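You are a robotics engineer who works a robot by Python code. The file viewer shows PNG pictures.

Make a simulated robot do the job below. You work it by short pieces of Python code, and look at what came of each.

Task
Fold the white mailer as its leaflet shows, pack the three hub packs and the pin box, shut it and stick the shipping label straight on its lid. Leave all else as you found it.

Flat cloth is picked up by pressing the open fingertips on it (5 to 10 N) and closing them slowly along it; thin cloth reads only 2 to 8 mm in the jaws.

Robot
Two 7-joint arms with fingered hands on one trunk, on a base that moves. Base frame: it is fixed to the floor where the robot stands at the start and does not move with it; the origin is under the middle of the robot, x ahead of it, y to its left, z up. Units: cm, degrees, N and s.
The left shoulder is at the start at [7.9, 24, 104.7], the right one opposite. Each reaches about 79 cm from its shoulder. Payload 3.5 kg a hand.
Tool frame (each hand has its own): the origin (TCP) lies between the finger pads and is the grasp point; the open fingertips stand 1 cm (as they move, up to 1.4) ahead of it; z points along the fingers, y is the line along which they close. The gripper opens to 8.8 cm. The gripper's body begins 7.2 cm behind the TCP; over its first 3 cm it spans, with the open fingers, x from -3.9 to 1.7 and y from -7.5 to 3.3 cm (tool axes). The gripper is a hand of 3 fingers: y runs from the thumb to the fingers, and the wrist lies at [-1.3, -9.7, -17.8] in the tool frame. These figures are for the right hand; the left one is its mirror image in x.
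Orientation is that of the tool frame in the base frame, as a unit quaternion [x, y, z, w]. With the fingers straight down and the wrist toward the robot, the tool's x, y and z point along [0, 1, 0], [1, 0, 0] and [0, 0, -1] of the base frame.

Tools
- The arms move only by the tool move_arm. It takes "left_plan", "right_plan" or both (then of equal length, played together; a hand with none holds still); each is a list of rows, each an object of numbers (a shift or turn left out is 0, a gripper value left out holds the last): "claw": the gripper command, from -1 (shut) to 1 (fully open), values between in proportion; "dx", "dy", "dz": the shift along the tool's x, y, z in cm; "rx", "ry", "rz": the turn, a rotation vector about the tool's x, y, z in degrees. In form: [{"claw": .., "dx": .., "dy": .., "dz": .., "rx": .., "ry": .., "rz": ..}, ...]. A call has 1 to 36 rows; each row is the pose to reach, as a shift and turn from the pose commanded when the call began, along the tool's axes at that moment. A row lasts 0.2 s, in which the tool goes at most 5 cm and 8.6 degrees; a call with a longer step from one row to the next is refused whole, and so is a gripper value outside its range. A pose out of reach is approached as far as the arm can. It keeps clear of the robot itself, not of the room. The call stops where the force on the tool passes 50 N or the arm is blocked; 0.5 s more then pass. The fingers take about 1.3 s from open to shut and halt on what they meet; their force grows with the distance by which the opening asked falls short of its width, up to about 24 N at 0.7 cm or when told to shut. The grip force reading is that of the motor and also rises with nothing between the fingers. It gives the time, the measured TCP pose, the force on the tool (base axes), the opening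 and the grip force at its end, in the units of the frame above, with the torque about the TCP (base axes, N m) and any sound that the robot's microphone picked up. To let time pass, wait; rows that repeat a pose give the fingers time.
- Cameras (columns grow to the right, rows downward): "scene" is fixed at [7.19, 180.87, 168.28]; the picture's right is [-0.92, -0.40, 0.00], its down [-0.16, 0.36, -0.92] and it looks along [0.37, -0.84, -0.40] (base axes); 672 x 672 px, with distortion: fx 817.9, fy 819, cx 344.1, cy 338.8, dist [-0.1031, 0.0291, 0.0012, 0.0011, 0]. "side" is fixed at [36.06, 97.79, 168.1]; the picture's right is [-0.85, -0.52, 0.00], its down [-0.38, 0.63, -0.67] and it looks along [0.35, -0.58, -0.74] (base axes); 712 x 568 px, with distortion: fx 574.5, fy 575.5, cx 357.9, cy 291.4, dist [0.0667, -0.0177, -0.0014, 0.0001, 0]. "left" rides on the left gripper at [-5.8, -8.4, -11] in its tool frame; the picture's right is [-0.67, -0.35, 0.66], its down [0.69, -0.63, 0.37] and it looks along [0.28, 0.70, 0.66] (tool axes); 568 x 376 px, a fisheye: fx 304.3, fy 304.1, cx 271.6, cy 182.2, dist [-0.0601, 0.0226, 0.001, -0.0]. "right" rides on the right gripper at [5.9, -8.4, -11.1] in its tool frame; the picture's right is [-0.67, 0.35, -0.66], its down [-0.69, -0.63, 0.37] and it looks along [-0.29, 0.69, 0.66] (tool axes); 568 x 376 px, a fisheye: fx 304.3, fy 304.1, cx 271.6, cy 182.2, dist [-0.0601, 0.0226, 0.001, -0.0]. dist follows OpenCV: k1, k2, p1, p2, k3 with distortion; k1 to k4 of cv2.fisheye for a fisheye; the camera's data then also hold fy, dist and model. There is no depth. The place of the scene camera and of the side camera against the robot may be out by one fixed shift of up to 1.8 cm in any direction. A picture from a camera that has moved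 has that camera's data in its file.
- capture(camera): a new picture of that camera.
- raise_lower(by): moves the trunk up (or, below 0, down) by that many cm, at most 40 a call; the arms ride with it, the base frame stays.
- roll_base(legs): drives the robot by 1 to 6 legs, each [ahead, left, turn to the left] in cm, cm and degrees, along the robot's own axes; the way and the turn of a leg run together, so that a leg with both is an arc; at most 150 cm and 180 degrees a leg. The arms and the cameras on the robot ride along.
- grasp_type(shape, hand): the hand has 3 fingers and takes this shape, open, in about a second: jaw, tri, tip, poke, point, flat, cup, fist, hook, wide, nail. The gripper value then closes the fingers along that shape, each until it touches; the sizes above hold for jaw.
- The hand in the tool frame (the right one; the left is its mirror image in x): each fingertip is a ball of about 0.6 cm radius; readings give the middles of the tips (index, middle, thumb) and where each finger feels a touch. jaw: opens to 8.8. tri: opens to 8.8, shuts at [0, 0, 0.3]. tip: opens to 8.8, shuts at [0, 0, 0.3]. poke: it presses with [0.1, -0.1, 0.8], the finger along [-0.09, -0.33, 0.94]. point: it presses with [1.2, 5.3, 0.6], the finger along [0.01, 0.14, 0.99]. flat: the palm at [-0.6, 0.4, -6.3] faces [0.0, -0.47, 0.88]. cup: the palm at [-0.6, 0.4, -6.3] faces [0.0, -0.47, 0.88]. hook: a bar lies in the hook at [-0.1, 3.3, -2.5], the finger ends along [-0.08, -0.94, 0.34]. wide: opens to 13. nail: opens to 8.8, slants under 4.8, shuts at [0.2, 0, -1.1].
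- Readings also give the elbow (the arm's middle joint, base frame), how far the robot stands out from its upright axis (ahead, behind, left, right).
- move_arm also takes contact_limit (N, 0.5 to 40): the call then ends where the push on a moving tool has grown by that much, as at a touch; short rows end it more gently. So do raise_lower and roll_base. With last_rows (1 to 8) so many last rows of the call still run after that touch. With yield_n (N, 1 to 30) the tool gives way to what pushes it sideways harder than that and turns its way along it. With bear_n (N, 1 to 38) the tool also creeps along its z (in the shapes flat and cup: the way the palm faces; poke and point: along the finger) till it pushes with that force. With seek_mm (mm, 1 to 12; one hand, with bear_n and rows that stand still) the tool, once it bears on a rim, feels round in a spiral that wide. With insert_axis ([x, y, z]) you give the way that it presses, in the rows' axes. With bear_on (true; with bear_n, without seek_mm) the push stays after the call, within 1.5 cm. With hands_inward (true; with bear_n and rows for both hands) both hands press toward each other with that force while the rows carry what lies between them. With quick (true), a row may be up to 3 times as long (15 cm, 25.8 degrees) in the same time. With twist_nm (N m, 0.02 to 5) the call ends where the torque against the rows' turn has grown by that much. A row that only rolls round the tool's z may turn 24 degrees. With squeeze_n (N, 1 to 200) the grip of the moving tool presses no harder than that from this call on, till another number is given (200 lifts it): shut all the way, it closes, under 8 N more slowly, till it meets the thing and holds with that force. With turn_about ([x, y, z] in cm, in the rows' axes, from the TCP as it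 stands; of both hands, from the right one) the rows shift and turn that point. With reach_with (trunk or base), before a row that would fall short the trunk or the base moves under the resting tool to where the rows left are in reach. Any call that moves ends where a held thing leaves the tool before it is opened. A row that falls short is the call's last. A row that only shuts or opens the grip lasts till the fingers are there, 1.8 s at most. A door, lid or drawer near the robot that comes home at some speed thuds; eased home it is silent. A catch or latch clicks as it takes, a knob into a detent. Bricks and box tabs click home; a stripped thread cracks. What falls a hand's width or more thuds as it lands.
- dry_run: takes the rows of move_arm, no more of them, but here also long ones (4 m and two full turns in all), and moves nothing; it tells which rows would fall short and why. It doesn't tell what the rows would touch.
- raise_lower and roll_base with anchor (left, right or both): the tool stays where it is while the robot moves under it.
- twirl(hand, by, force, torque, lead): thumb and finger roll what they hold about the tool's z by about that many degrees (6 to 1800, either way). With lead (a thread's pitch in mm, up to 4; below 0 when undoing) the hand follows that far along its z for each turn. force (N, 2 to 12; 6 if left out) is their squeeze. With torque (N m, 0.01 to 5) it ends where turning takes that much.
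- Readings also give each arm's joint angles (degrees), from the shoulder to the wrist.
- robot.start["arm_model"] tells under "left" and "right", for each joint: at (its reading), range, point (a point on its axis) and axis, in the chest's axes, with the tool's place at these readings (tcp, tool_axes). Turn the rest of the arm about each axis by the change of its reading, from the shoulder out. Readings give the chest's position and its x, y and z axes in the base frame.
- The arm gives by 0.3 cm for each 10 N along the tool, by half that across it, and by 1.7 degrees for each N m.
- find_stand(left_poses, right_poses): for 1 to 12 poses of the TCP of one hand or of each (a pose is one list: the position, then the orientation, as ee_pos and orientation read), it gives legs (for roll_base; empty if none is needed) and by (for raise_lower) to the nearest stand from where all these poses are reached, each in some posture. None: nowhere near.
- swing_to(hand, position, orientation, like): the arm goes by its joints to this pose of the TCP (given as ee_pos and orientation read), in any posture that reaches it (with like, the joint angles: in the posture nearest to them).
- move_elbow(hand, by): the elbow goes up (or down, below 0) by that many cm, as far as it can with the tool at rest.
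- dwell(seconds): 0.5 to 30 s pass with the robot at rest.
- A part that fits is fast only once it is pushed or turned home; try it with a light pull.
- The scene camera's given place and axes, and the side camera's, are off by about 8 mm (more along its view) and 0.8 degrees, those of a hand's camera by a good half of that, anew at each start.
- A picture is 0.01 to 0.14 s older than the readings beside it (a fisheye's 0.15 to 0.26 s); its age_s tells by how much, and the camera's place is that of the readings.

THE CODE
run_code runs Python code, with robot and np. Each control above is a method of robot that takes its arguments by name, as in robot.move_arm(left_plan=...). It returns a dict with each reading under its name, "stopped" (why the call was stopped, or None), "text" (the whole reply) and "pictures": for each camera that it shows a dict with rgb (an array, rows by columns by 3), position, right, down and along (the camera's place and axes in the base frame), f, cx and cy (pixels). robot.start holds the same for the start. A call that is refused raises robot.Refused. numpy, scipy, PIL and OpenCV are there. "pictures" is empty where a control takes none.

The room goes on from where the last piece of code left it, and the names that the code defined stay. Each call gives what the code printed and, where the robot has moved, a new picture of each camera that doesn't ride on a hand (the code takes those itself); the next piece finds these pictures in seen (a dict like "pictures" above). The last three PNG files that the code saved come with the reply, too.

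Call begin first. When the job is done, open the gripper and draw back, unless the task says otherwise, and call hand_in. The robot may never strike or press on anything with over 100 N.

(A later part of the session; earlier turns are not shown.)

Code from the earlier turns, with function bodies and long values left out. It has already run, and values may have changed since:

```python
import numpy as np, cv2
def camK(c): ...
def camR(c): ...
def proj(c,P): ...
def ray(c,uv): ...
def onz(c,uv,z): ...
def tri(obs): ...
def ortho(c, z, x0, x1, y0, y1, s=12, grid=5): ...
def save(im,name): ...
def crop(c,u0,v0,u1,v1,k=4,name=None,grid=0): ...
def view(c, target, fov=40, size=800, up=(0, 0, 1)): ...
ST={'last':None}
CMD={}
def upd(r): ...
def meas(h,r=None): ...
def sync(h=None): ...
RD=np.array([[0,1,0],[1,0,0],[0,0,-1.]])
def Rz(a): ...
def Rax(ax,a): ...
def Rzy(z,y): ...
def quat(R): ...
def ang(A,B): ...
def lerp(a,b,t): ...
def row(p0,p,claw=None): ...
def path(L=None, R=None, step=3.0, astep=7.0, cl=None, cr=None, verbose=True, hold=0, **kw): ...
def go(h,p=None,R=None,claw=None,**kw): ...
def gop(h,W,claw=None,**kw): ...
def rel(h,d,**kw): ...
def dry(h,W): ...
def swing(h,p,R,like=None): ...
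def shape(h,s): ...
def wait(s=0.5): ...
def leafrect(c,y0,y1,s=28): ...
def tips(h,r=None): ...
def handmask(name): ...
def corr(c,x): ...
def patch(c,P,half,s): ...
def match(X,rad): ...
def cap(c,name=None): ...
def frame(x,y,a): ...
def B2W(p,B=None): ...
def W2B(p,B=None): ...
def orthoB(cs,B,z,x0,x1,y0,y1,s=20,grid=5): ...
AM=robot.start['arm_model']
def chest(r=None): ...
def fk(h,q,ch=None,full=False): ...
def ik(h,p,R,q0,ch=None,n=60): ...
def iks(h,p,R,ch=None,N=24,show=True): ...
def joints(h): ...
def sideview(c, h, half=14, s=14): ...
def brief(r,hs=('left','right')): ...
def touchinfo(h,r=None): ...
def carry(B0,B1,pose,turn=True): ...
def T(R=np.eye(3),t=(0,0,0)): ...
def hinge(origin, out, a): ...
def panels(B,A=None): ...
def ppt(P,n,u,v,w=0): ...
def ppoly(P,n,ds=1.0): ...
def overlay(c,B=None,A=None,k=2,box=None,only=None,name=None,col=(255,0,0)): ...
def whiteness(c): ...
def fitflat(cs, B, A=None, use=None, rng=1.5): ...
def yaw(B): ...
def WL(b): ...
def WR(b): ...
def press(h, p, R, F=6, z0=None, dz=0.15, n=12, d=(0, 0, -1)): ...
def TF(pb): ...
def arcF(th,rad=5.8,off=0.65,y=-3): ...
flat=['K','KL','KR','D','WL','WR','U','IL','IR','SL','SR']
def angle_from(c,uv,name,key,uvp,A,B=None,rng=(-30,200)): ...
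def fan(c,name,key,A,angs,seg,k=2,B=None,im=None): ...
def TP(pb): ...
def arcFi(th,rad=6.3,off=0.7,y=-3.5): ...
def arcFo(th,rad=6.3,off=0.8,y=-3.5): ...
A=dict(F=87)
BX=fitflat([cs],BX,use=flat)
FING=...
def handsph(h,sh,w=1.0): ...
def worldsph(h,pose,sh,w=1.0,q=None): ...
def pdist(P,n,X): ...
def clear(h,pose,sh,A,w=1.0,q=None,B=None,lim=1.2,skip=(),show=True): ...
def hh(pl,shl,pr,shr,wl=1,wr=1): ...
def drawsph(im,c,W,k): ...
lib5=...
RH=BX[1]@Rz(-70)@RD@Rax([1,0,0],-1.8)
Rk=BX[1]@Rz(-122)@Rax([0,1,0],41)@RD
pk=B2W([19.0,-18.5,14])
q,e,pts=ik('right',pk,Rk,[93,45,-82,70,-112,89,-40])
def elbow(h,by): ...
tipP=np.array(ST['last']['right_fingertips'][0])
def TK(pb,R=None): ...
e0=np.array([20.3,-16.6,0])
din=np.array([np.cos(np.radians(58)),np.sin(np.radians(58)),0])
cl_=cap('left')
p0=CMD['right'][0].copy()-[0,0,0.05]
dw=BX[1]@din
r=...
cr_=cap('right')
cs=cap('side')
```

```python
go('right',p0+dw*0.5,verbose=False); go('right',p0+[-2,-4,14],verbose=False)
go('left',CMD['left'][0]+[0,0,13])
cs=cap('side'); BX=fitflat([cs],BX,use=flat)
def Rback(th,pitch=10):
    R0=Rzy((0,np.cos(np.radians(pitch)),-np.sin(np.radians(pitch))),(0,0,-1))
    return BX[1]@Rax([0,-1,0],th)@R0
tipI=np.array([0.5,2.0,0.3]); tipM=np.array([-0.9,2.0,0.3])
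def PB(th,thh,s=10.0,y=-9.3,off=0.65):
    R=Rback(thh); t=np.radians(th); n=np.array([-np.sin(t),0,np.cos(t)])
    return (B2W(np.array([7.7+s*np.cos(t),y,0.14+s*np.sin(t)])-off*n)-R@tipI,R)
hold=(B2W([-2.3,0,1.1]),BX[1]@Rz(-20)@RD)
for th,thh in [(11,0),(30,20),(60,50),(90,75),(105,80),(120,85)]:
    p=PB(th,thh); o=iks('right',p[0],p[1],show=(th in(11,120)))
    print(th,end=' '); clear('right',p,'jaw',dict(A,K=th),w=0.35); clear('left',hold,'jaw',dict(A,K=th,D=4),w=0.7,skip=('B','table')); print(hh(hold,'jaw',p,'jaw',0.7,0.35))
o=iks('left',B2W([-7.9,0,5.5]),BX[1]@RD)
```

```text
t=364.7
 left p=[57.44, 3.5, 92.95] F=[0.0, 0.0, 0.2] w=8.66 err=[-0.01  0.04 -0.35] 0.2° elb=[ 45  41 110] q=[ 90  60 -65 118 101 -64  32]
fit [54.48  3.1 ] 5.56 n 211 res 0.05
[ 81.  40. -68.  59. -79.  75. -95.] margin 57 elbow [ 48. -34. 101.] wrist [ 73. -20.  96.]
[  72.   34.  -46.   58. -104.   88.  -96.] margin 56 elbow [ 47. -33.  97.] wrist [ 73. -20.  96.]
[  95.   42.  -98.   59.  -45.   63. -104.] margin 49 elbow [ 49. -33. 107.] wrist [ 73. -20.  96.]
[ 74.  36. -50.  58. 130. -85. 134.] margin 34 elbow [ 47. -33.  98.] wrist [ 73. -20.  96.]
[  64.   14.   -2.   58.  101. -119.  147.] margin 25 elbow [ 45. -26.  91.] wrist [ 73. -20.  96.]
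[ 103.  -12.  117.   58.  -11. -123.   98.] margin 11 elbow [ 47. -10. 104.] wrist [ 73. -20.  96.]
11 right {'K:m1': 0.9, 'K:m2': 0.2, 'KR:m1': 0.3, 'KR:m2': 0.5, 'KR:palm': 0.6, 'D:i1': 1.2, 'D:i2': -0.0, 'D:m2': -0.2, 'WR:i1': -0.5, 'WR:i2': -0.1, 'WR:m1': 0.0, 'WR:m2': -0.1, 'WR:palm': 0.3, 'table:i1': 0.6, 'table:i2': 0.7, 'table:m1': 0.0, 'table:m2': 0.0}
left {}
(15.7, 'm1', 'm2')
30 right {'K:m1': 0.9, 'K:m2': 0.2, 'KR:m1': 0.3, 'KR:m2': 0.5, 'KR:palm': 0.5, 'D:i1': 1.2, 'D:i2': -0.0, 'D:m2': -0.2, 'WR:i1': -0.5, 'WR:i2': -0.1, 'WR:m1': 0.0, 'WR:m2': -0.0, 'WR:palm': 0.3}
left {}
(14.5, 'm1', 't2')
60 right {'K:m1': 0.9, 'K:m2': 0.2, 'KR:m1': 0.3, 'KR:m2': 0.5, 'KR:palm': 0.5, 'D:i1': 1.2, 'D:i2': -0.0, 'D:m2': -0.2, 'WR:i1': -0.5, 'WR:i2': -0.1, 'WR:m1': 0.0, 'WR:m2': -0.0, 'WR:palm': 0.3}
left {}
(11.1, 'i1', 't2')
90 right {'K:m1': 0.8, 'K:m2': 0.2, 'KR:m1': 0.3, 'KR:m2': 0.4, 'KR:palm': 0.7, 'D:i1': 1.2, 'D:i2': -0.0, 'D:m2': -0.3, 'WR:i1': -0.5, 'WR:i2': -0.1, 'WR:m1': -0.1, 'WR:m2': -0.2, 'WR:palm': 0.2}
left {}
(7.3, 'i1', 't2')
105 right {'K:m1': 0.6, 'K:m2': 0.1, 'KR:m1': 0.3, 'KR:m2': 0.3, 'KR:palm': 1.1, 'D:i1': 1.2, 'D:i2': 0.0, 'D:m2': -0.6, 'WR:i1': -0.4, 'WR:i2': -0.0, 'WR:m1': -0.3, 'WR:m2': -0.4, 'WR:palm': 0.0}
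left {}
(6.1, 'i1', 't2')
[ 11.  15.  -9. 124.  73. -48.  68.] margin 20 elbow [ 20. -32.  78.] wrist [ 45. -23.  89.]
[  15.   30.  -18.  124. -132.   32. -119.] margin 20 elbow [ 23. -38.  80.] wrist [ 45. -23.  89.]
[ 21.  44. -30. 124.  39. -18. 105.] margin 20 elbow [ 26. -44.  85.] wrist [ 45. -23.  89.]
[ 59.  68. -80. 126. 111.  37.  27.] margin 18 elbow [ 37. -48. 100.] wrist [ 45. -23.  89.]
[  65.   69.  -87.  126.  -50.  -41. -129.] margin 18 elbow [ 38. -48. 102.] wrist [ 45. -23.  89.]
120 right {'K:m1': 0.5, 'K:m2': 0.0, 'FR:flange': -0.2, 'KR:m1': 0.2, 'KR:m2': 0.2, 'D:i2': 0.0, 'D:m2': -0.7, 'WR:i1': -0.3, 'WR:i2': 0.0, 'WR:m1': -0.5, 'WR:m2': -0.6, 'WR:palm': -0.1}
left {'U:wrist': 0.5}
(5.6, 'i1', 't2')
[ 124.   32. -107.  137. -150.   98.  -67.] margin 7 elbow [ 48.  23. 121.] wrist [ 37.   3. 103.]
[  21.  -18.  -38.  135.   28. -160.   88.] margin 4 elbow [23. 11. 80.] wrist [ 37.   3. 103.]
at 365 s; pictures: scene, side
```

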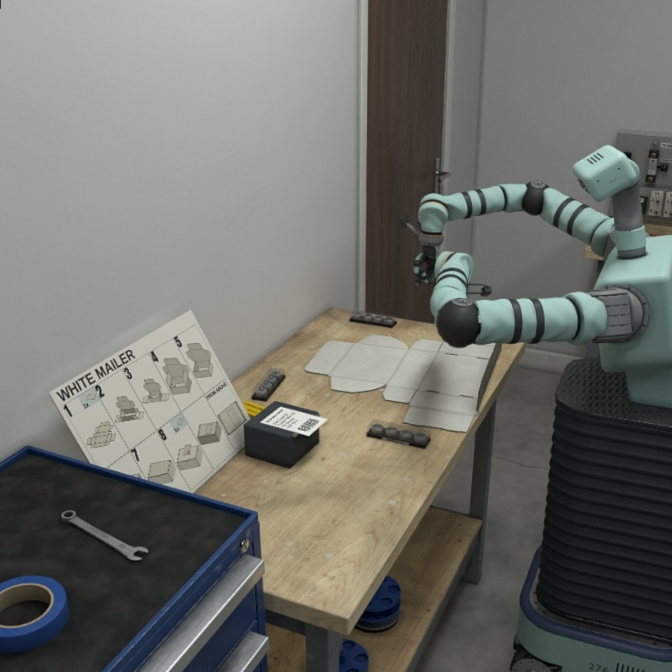

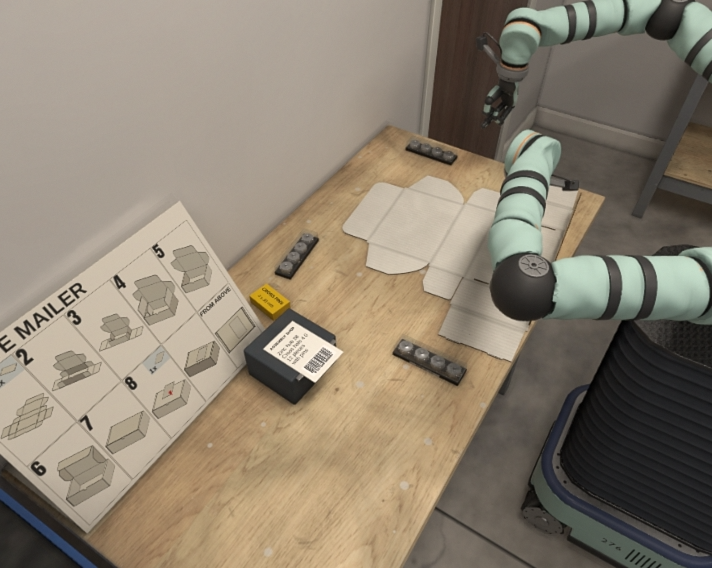

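```python
def PB(th,thh=None,s=9.6,y=-9.3,off=0.65,pitch=None):
    thh=np.interp(th,[11,60,120],[0,45,75]) if thh is None else thh
    pitch=np.interp(th,[11,45],[10,-8]) if pitch is None else pitch
    R=Rback(thh,pitch); t=np.radians(th); n=np.array([-np.sin(t),0,np.cos(t)])
    return (B2W(np.array([7.7+s*np.cos(t),y,0.14+s*np.sin(t)])-off*n)-R@tipI,R)
def follow(h,W,q,ch=None,show=True):
    lim=np.array(AM[h]['range']); out=[]
    for p,R in W:
        q,e,pts=ik(h,p,R,q,ch,n=25); out.append(q)
        if show: print('  ',q.round(0),'err %.1f'%e,'mg %.0f'%np.minimum(q-lim[:,0],lim[:,1]-q).min(),'elb',pts[3].round(0))
    return out
cp,cR=chest(); ch=(cp+[-6,3,4],cR@Rax([0,1,0],-3))
follow('right',[PB(t) for t in (11,30,50,70,90,105,120)],[81,40,-68,59,-79,75,-95],ch)
for t in (11,45,90,120): print(t,end=' '); clear('right',PB(t),'jaw',dict(A,K=t),w=0.35,lim=0.6)
Rw=BX[1]@Rax([0,1,0],-3)@RD
follow('left',[(B2W([-7.9,0,16]),Rw),(B2W([-7.9,0,5.5]),Rw),(B2W([-7,0,16]),Rw),hold],joints('left'),ch);
```

```text
[  84.   17.  -77.    4.  -70.   94. -131.] err 1.8 mg 2 elb [ 43. -19. 104.]
   [   5.  -21. -145.    4. -162.  159. -170.] err 132.2 mg 2 elb [ 7. -9. 84.]
   [ -63.  -21.  -73.    4.  -77.   14. -170.] err 147.0 mg 2 elb [-12.  -5. 100.]
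   [  85.  -21. -129.    4. -133.  162. -170.] err 67.2 mg 2 elb [ 34.  -3. 100.]
   [ -64.  -21. -121.    4. -133.   13. -170.] err 145.7 mg 2 elb [-12.  -4. 102.]
   [  81.    2.  -68.    4.  -91.  162. -170.] err 50.4 mg 2 elb [ 41. -12. 102.]
   [ -64.  -21. -144.    4. -161.   70. -170.] err 155.0 mg 2 elb [-13.  -5. 103.]
11 right {'K:m2': -0.1, 'KR:m1': -0.1, 'KR:m2': 0.2, 'KR:palm': 0.3, 'D:i2': -0.0, 'D:m2': -0.2, 'WR:i1': -0.5, 'WR:i2': -0.1, 'WR:m1': 0.2, 'WR:m2': -0.1, 'WR:palm': 0.5, 'table:i1': 0.6, 'table:i2': 0.6, 'table:m1': -0.0, 'table:m2': -0.0}
45 right {'K:m2': -0.1, 'KR:palm': -0.2, 'D:i2': 0.0, 'D:m2': -0.3, 'WR:i2': 0.4, 'WR:m2': 0.3}
90 right {'K:m2': -0.3, 'KR:m1': 0.3, 'KR:m2': 0.2, 'KR:palm': -0.4, 'D:i2': 0.0, 'D:m2': -0.7, 'WR:i2': 0.4, 'WR:m2': -0.2}
120 right {'K:m1': 0.3, 'K:m2': -0.4, 'KR:m1': -0.2, 'KR:m2': -0.2, 'KR:palm': -0.6, 'D:i2': 0.0, 'D:m2': -0.7, 'WR:i2': 0.3, 'WR:m1': 0.4, 'WR:m2': -0.5}
   [ 116.   36.  -91.  126.   98. -108.  157.] err 0.0 mg 15 elb [ 42.  29. 123.]
   [  99.   30.  -96.  122.   82. -112.  162.] err 0.0 mg 10 elb [ 44.  28. 113.]
   [ 116.   37.  -92.  125.   97. -106.  155.] err 0.0 mg 17 elb [ 42.  29. 123.]
   [ 83.  37. -87. 112.  60. -86. 116.] err 0.0 mg 32 elb [ 42.  34. 107.]
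at 365 s; pictures: none, as the robot has not moved
```

```python
def chest_at(x,y,hd,dz=0):
    cp,cR=chest(); b=ST['last']['robot x, y, heading']; Rr=Rz(hd-b[2])
    return (np.array([x,y,0])+Rr@(cp-[b[0],b[1],0])+Rz(hd)@[-0.37*dz,0,dz],Rr@cR@Rax([0,1,0],-0.75*dz))
def PB(th,thh=None,s=10.0,y=-9.3,off=0.65,pitch=None):
    thh=np.interp(th,[11,60,120],[0,48,78]) if thh is None else thh
    pitch=np.interp(th,[11,45],[10,-3]) if pitch is None else pitch
    R=Rback(thh,pitch); t=np.radians(th); n=np.array([-np.sin(t),0,np.cos(t)])
    return (B2W(np.array([7.7+s*np.cos(t),y,0.14+s*np.sin(t)])-off*n)-R@tipI,R)
ch=chest_at(4,-2,20,2)
follow('right',[PB(t) for t in (11,30,50,70,90,105,120)],[81,40,-68,59,-79,75,-95],ch)
follow('left',[(B2W([-7.9,0,16]),Rw),(B2W([-7.9,0,5.5]),Rw),(B2W([-7,0,16]),Rw),hold],joints('left'),ch);
```

```text
[  67.   61.  -62.   60.  -72.   72. -100.] err 0.0 mg 58 elb [ 48. -33. 103.]
   [  54.   68.  -50.   77.  -67.   52. -104.] err 0.0 mg 67 elb [ 45. -38. 102.]
   [  39.   69.  -36.   89.  -63.   39. -118.] err 0.0 mg 54 elb [ 41. -41. 100.]
   [  27.   68.  -25.  100.  -67.   29. -122.] err 0.0 mg 44 elb [ 38. -43.  98.]
   [  16.   65.  -16.  108.  -73.   24. -126.] err 0.0 mg 36 elb [ 34. -44.  96.]
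   [   9.   58.   -9.  113.  -79.   24. -133.] err 0.0 mg 31 elb [ 31. -44.  92.]
   [   3.   47.   -2.  115.  -83.   29. -146.] err 0.0 mg 26 elb [ 27. -43.  88.]
   [ 116.   25.  -82.  113.   93. -101.  134.] err 0.0 mg 31 elb [ 33.  31. 119.]
   [ 101.   19.  -88.  111.   76. -102.  137.] err 0.0 mg 33 elb [ 34.  30. 110.]
   [ 113.   25.  -80.  111.   92. -103.  132.] err 0.0 mg 33 elb [ 34.  31. 118.]
   [ 88.  21. -81.  96.  63. -78.  92.] err 0.0 mg 44 elb [ 33.  33. 103.]
at 365 s; pictures: none, as the robot has not moved
```

```python
path(L=[(CMD['left'][0]+[0,3,4],Rz(-25)@RD)],R=[(CMD['right'][0]+[-3,-12,3],None)],verbose=False)
r=upd(robot.roll_base(legs=[[-5.8,-1,0],[0,0,20]])); sync(); print(r['robot x, y, heading'],r['stopped'])
r=upd(robot.raise_lower(by=2,anchor='both')); sync(); brief(r); print(r['chest position'])
cs=cap('side'); BX=fitflat([cs],BX,use=flat)
Rw=BX[1]@Rax([0,1,0],-3)@RD
pw=B2W([-8.0,0,5.4])
go('left',pw+[0,0,7],Rw,claw=-0.2)
pe=PB(11); pre=(pe[0]+BX[1]@[0,-11.5,7],pe[1])
go('right',pre[0]+[0,0,5],pre[1]); shape('right','jaw'); go('right',claw=-0.3,hold=3)
```

```text
[4.27, -1.52, 20.0] None
t=370.7
 left p=[46.84, 21.04, 97.12] F=[-0.5, 0.3, -0.1] w=8.66 err=[0. 0. 0.] 0.0° elb=[ 22  48 117] q=[101  63 -75 126  89 -80  90]
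 right p=[70.4, -8.21, 97.52] F=[0.4, 0.2, -0.1] w=0.0 err=[0. 0. 0.] 0.0° elb=[ 47 -32 120] q=[109  72 -94  81 -99  97 -63]
[7.71, -0.5, 109.72]
fit [54.49  3.1 ] 5.58 n 242 res 0.05
t=373.3
 left p=[46.95, 2.41, 92.56] F=[0.7, 0.0, -1.5] w=3.37 err=[0.42 0.09 0.11] 0.3° elb=[ 34  30 117] q=[ 113   24  -86  114   88 -100  136]
t=375.7
 right p=[73.67, -15.65, 95.68] F=[0.6, 0.0, 0.3] w=0.0 err=[0.1  0.23 0.2 ] 0.2° elb=[ 46 -38 112] q=[  82   79  -78   60  -61   89 -113]
right jaw [[0.4, 4.59, 0.32], [-1.04, 4.56, 0.41], [0.12, -4.59, 0.33]] None
t=378.8
 right p=[73.69, -15.65, 95.67] F=[-0.04, -0.07, -0.02] w=3.05 err=[0.12 0.23 0.19] 0.2° elb=[ 46 -38 112] q=[  82   79  -78   60  -61   89 -113]
at 379 s; pictures: scene, side
```

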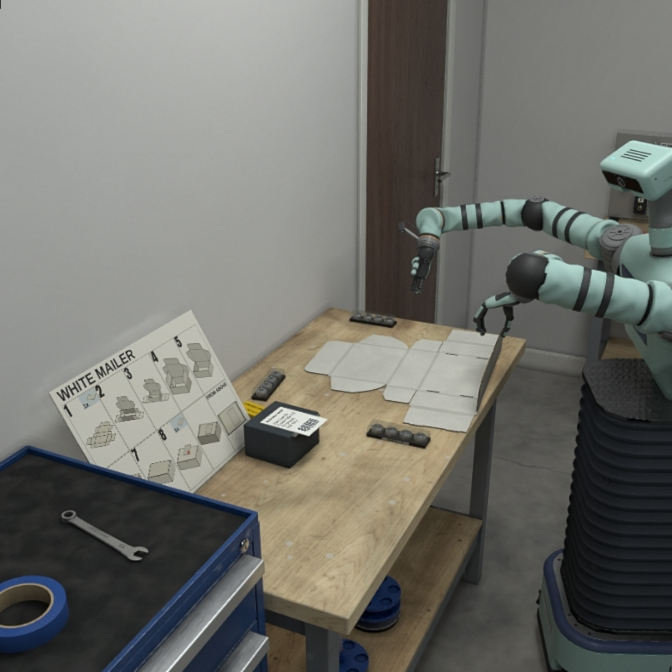

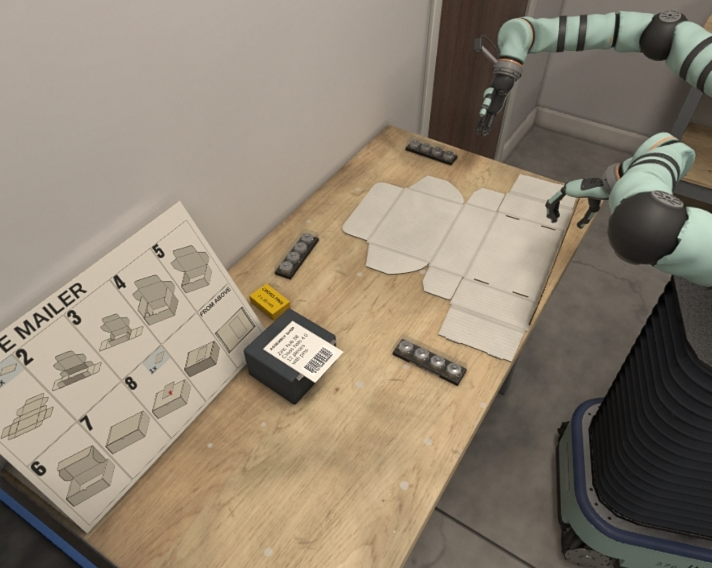

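```python
stage=(pe[0]+BX[1]@[0,-11.5,0.6],pe[1])
clear('right',stage,'jaw',A,w=0.35)
go('right',*stage,step=1.5)
go('left',pw,Rw,step=1.5)
r=go('left',claw=-1,hold=3,squeeze_n=12); print(r['left_finger_force'])
def tilt(pose,a,piv=(37.8,0,0),ax=(0,1,0)):
    Rr=BX[1]@Rax(ax,a)@BX[1].T; c=B2W(piv); return (c+Rr@(pose[0]-c),Rr@pose[1])
g0=CMD['left']
r=gop('left',[tilt(g0,a) for a in (3,6,9,12,14)],step=1,hold=3)
cr_=cap('right','r.png'); cs=cap('side'); crop(cs,320,100,640,380,3,'o.png');
```

```text
right {'table:m1': 0.6, 'table:m2': 0.6}
t=380.9
 right p=[73.62, -15.77, 84.4] F=[0.2, -1.2, 1.9] w=3.0 err=[0.05 0.11 0.32] 0.1° elb=[ 47 -36 106] q=[  70   70  -76   52  -57   82 -120]
  right_touch: [None, [-0.92, 4.92, -2.7], None]
t=382.2
 left p=[46.69, 2.32, 85.54] F=[-0.2, 0.1, -0.5] w=3.37 err=[ 0.16 -0.    0.09] 0.2° elb=[ 35  30 112] q=[106  19 -92 112  77 -98 139]
  right_touch: [None, [-0.97, 4.94, -2.7], None]
t=384.3
 left p=[46.71, 2.33, 85.58] F=[0.11, 0.09, 0.03] w=0.03 err=[0.18 0.01 0.13] 0.1° elb=[ 35  30 112] q=[106  19 -92 112  77 -98 140]
  left_touch: [[-0.63, -0.04, 0.28], [0.88, 0.05, 0.32], [0.01, -0.18, 0.18]]
  right_touch: [None, [-0.91, 4.92, -2.69], None]
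12.4
t=387.8
 left p=[49.24, 2.64, 96.54] F=[0.05, -0.19, -0.84] w=0.03 err=[0.05 0.06 0.17] 0.5° elb=[ 34  30 119] q=[115  25 -79  99 106 -97 116]
  left_touch: [[-0.57, 0.02, 0.32], [0.9, 0.02, 0.28], [-0.1, -0.25, 0.12]]
  right_touch: [None, [-0.87, 4.89, -2.72], None]
at 388 s; pictures: scene, side, r.png, o.png
```

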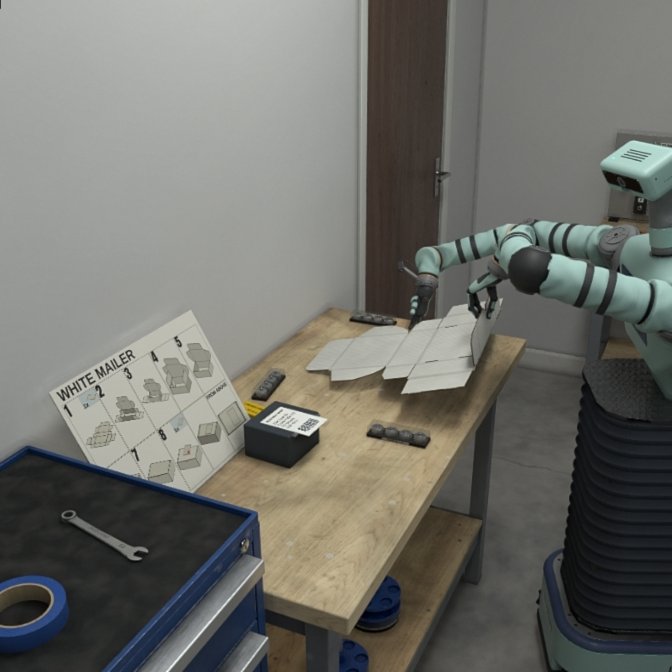

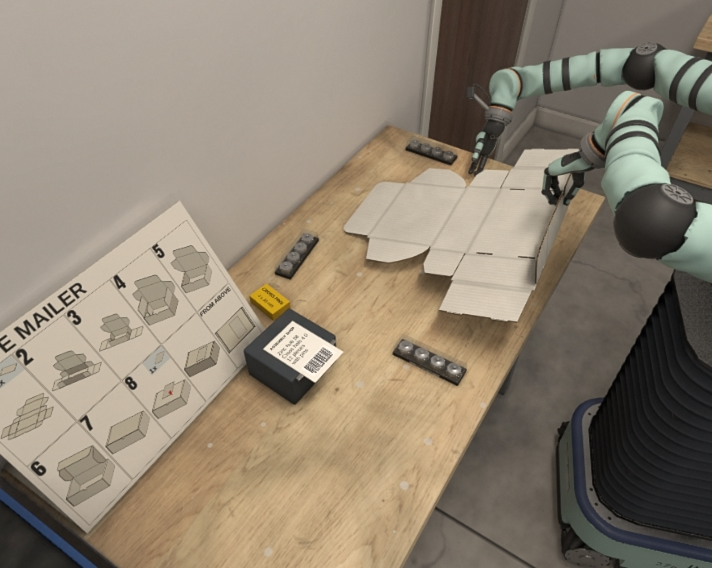

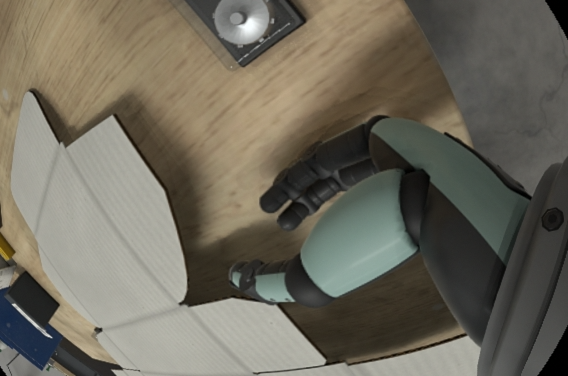

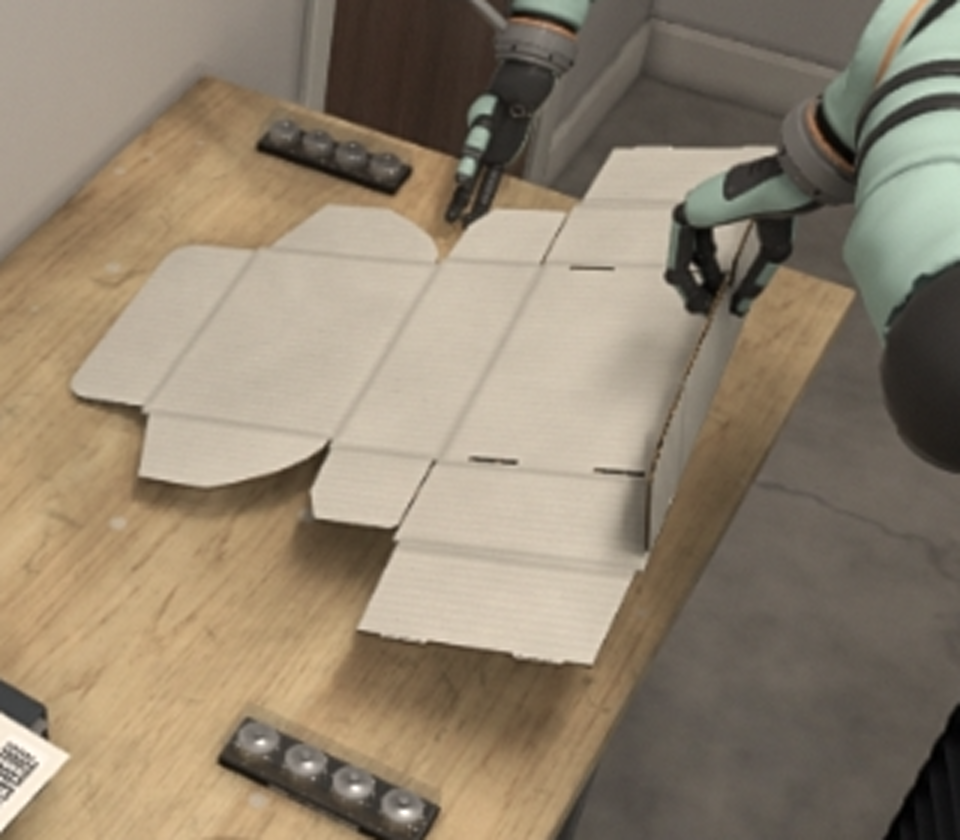

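```python
p,e=tri([(cr_,(187,305)),(cs,(320+438/3-.33,100+260/3-.33))]); print(W2B(p),e)
p,e=tri([(cr_,(164,188)),(cs,(320+388/3-.33,100+209/3-.33))]); print(W2B(p),e)
print(W2B(tips('right')))
FING['shut']['m'][1]=(-.9,3.2,-2.7); FING['open']['m'][1]=(-.9,5.8,-3.2)
r=rel('right',[0,0,0.35],hold=2); print(W2B(tips('right')))
```

```text
[ 15.63619822 -11.43569749   4.92315985] [0.26, 0.26]
[ 22.02369593 -17.61817033   3.56331075] [0.07, 0.07]
[[ 17.77059799 -20.70447715   2.25981344]
 [ 16.28063947 -20.64391477   2.13751953]
 [ 17.2114874  -19.9111632    6.51674289]]
t=388.7
 right p=[73.7, -15.88, 84.64] F=[0.17, 0.22, 0.03] w=3.13 err=[0.13 0.   0.21] 0.1° elb=[ 47 -36 107] q=[  70   70  -76   52  -57   82 -120]
  left_touch: [[-0.57, -0.02, 0.28], [0.98, -0.01, 0.29], [-0.1, -0.31, 0.21]]
[[ 17.8287524  -20.82751894   2.47974536]
 [ 16.37871618 -20.86977518   2.40619705]
 [ 17.26937031 -20.04068861   6.73784232]]
at 389 s; pictures: scene, side
```

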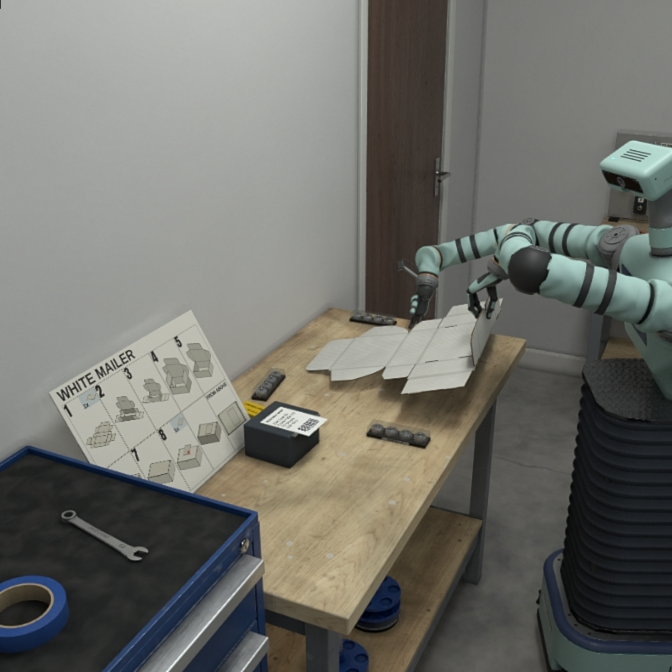

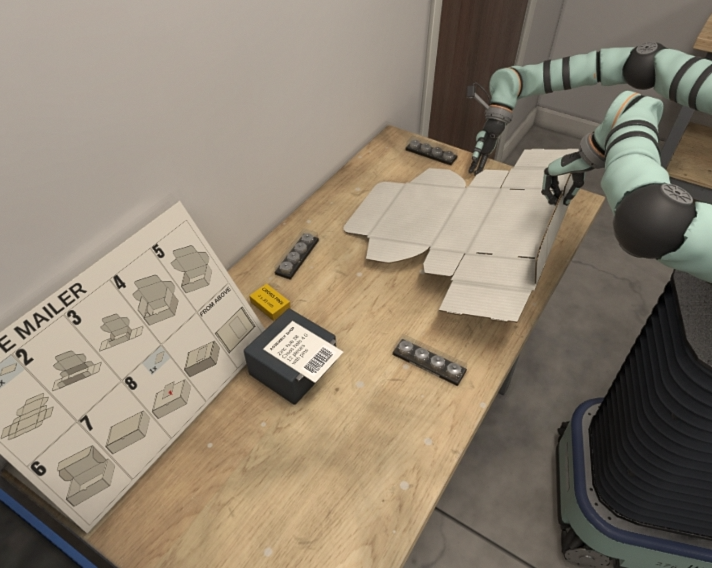

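```python
r=rel('right',BX[1]@[0,11.5,0],step=1.5,hold=1)
r=gop('left',[tilt(g0,a) for a in (11,8)]+[tilt(g0,-5,piv=(-7.7,0,0))],step=1,hold=2)
r=go('left',claw=-0.1,hold=2,verbose=False)
go('left',CMD['left'][0]+[0,0,6],verbose=False)
cr_=cap('right'); cs=cap('side'); cl_=cap('left')
save(np.hstack([overlay(cr_,A=dict(A,K=15),k=1.5),overlay(cl_,A=dict(A,K=15),k=1.5)]),'o2.png')
overlay(cs,A=dict(A,K=15),k=3,box=(320,100,640,380),name='o.png');
```

```text
t=390.9
 right p=[72.37, -4.48, 84.62] F=[-0.4, 0.2, -0.2] w=3.05 err=[-0.08 -0.04  0.19] 0.1° elb=[ 48 -33 107] q=[  75   64  -78   63  -58   66 -101]
  left_touch: [[-0.59, 0.03, 0.33], [1.0, 0.03, 0.28], [-0.06, -0.35, 0.16]]
t=393.9
 left p=[46.0, 2.36, 85.57] F=[0.33, -0.66, 0.95] w=0.03 err=[-0.07  0.08  0.17] 0.1° elb=[ 35  29 113] q=[ 107   18  -95  115   73 -101  147]
  left_touch: [[-0.61, -0.04, 0.27], [0.93, -0.04, 0.35], [-0.11, -0.32, 0.17]]
  right_touch: [[0.95, 2.03, -4.94], None, None]
at 397 s; pictures: scene, side, o2.png, o.png
```

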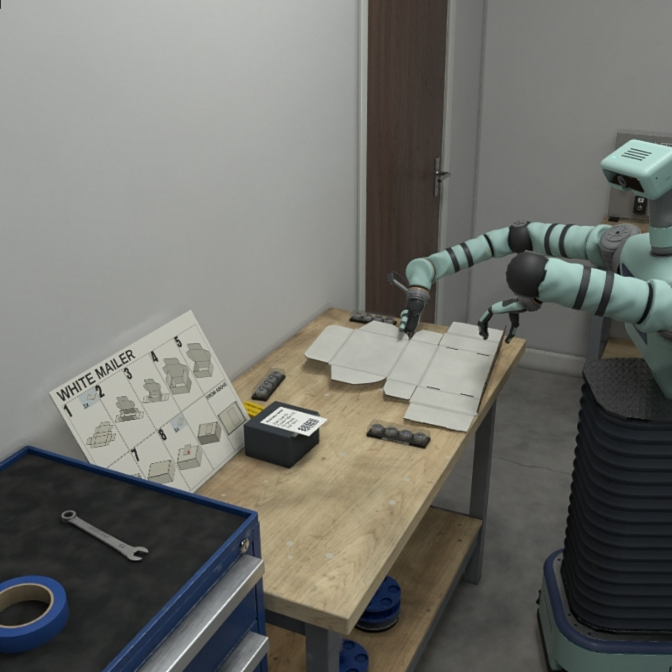

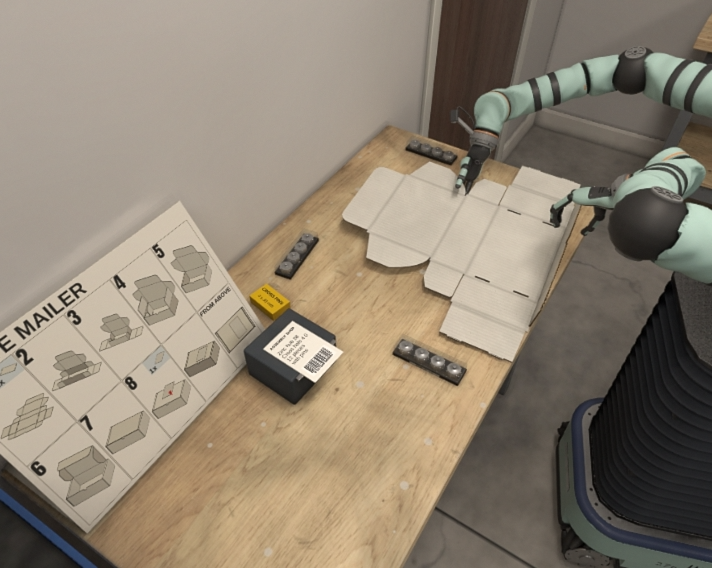

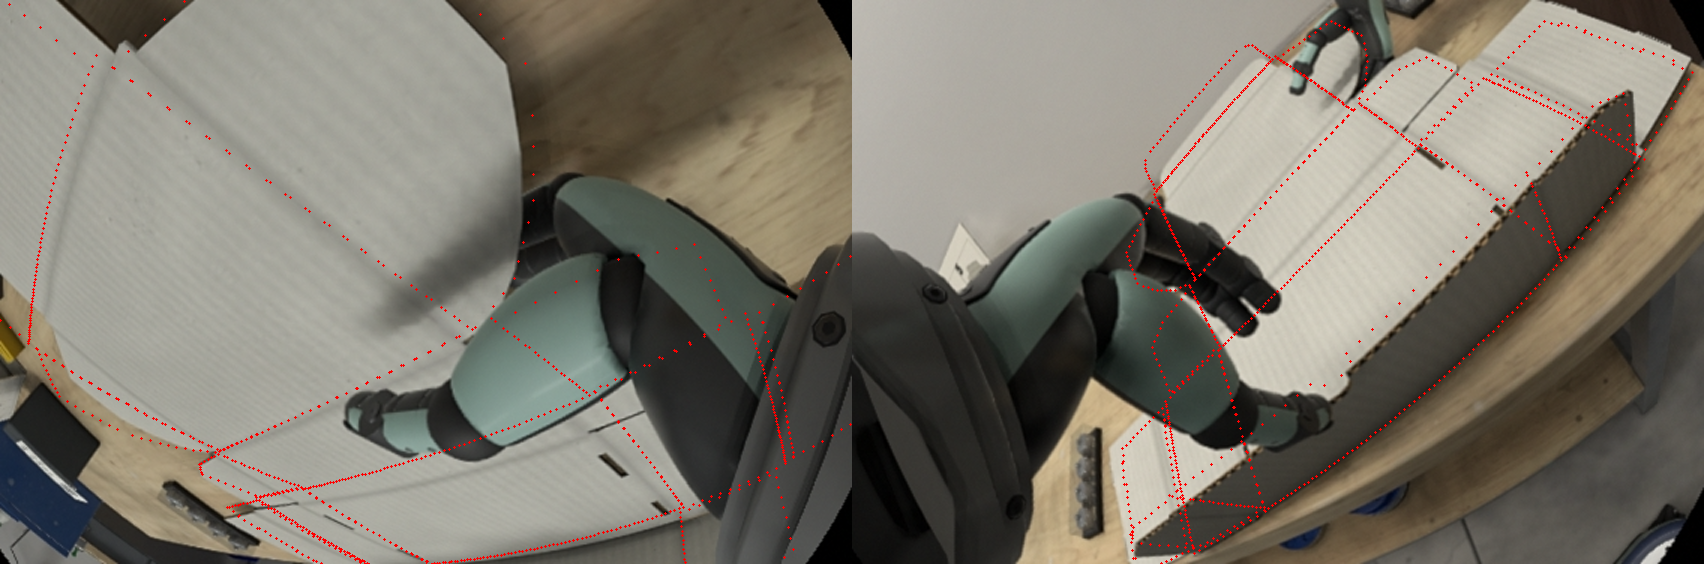

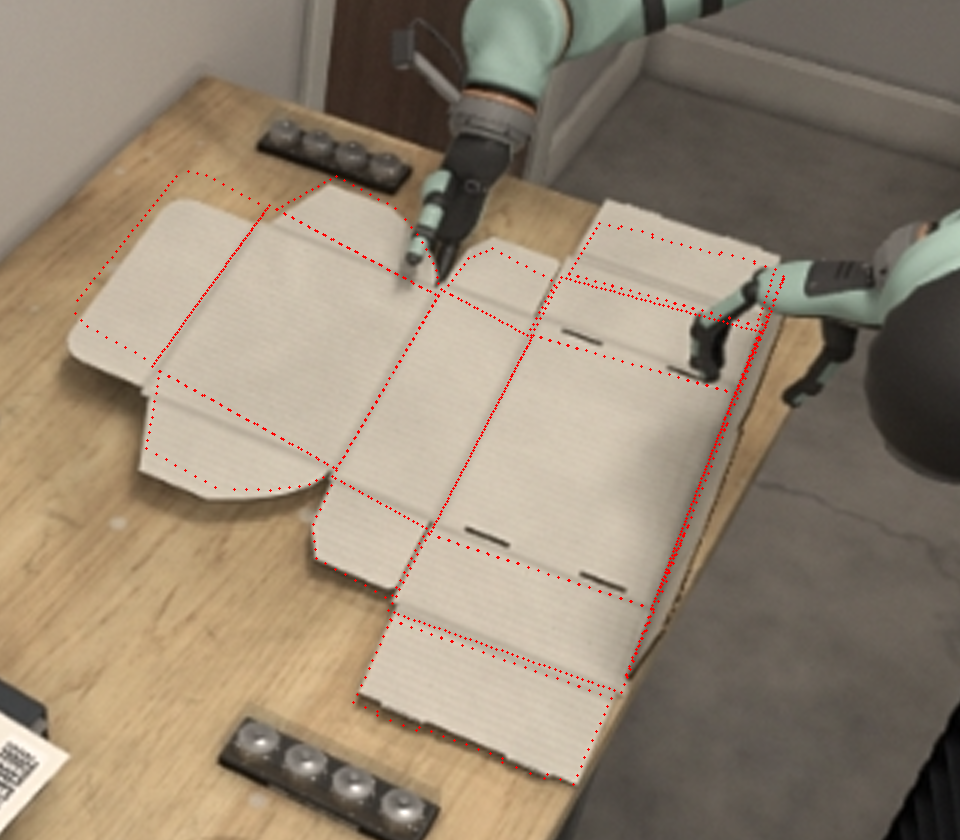

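```python
A['F']=78
RH=BX[1]@Rz(-20)@RD@Rax([1,0,0],-1.5)
go('left',B2W([-2.3,-0.5,11]),RH,claw=0.4,squeeze_n=200); go('left',B2W([-2.3,-0.5,3]),RH,step=2,verbose=False)
go('left',B2W([-2.3,-0.5,1.3]),RH,step=0.5,verbose=False)
r=press('left',B2W([-2.3,-0.5,1.0]),RH,F=14); print(W2B(tips('left')),r['right_mean force'])
cr_=cap('right'); cs=cap('side'); cl_=cap('left')
BX=fitflat([cs,cl_],BX,use=['IL','IR','SL','SR'])
save(np.hstack([overlay(cr_,A=dict(A,K=18),k=1.5),overlay(cl_,A=dict(A,K=18),k=1.5)]),'o2.png')
overlay(cs,A=dict(A,K=18),k=3,box=(320,100,640,380),name='o.png');
```

```text
t=399.1
 left p=[52.14, 2.57, 90.75] F=[-0.6, 0.5, 0.5] w=6.05 err=[-0.11  0.19 -0.3 ] 0.2° elb=[ 34  33 114] q=[105  27 -83 104  77 -78  98]
  right_touch: [None, [-1.0, 1.62, 0.32], None]
t=406.8
 left p=[52.35, 2.27, 81.35] F=[-0.72, 0.96, 15.93] w=5.77 err=[ 0.1  -0.11  0.75] 0.2° elb=[ 34  32 107] q=[ 94  21 -88  98  62 -73  98]
  left_touch: [None, [0.9, 3.4, 0.98], [-0.22, -3.99, 0.9]]
  right_touch: [None, [-1.13, 1.77, 0.2], None]
[[ 0.93896449 -2.26243514  1.079762  ]
 [ 1.27486548 -0.93711282  1.09682929]
 [-5.5323947   0.71552181  1.00846881]] [0.07, -0.43, -3.3]
fit [54.61  2.89] 5.95 n 71 res 0.07
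at 407 s; pictures: scene, side, o2.png, o.png
```

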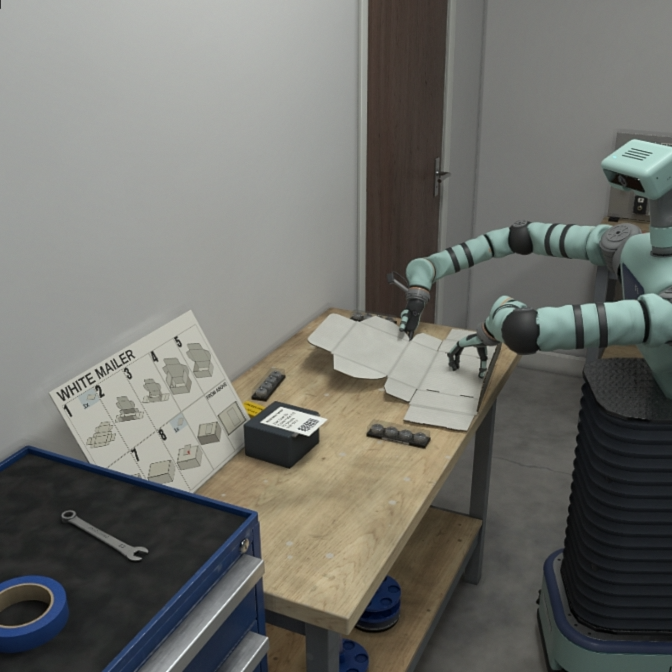

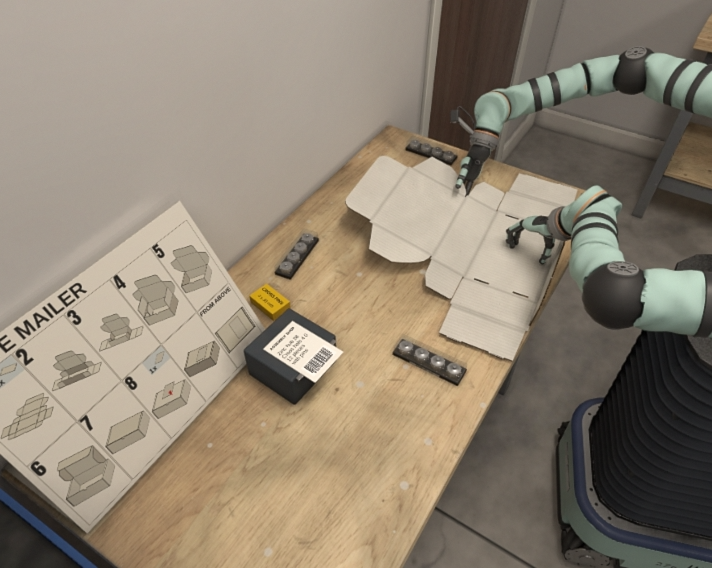

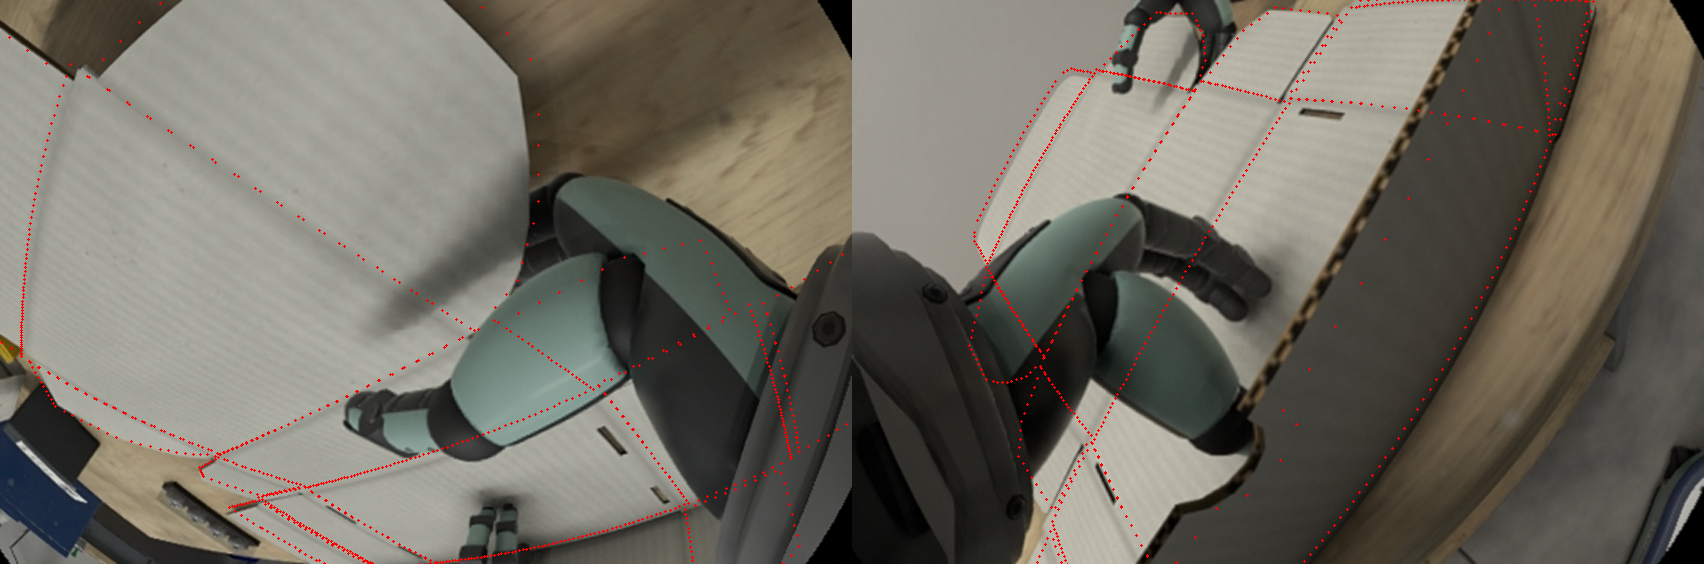

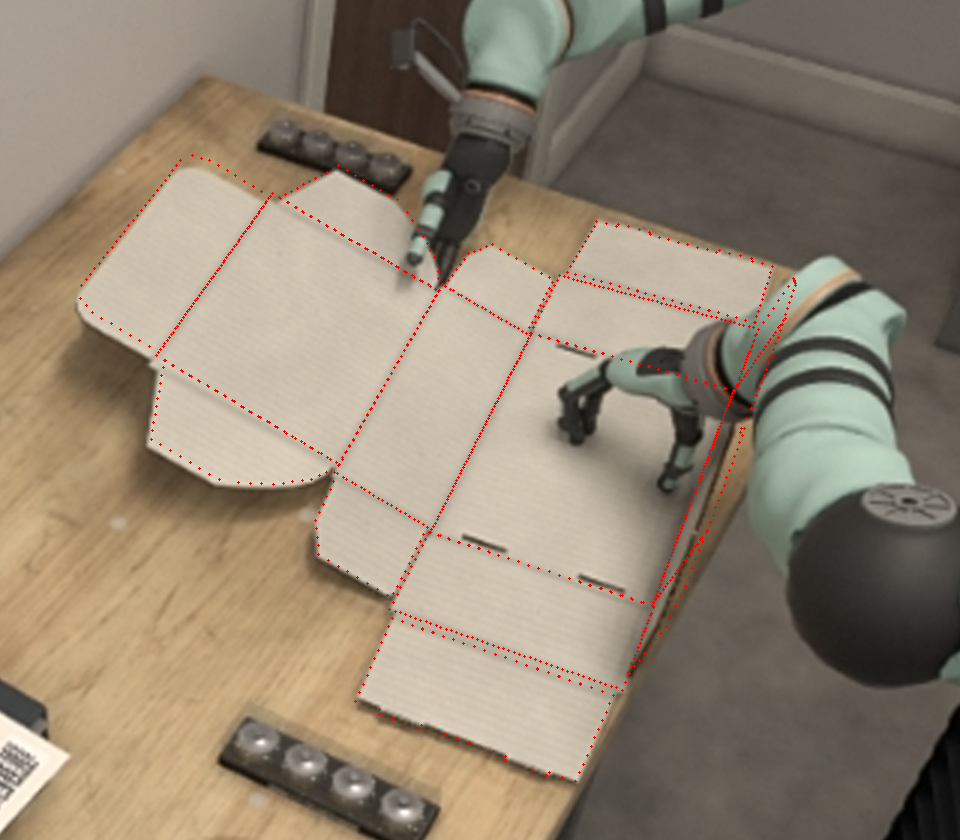

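```python
A['F']=81
r=gop('right',[PB(t) for t in (22,30,40,50,60)],step=1.2,astep=5,hold=2); print(r['left_mean force'])
r=gop('right',[PB(t) for t in (70,80,90)],step=1.2,astep=5,hold=2); print(r['left_mean force'])
cr_=cap('right'); cs=cap('side'); cl_=cap('left')
BX=fitflat([cs,cl_],BX,use=['IL','IR','SL','SR'])
save(np.hstack([overlay(cr_,A=dict(A,K=90),k=1.5),overlay(cl_,A=dict(A,K=90),k=1.5)]),'o2.png')
overlay(cs,A=dict(A,K=90),k=3,box=(350,70,670,380),name='o.png');
```

```text
t=410.1
 right p=[67.02, -5.63, 89.58] F=[1.91, 0.37, -2.78] w=3.01 err=[ 0.01 -0.06  0.1 ] 0.3° elb=[ 41 -43 103] q=[  40   75  -44   95  -42   26 -135]
  left_touch: [None, [0.92, 3.42, 1.05], [-0.23, -4.09, 0.94]]
  right_touch: [None, [-1.02, 1.66, 0.4], None]
[-0.47, -0.3, 14.86]
t=411.8
 right p=[61.99, -6.23, 90.82] F=[2.07, 0.35, -1.79] w=3.04 err=[ 0.05 -0.13  0.18] 0.2° elb=[ 36 -46 100] q=[  22   74  -27  108  -42   15 -147]
  left_touch: [None, [0.82, 3.54, 1.01], [-0.29, -4.28, 0.98]]
  right_touch: [None, [-1.22, 1.7, 0.32], None]
[-0.16, -0.29, 13.97]
fit [53.76  2.71] 3.34 n 62 res 0.11
at 412 s; pictures: scene, side, o2.png, o.png
```

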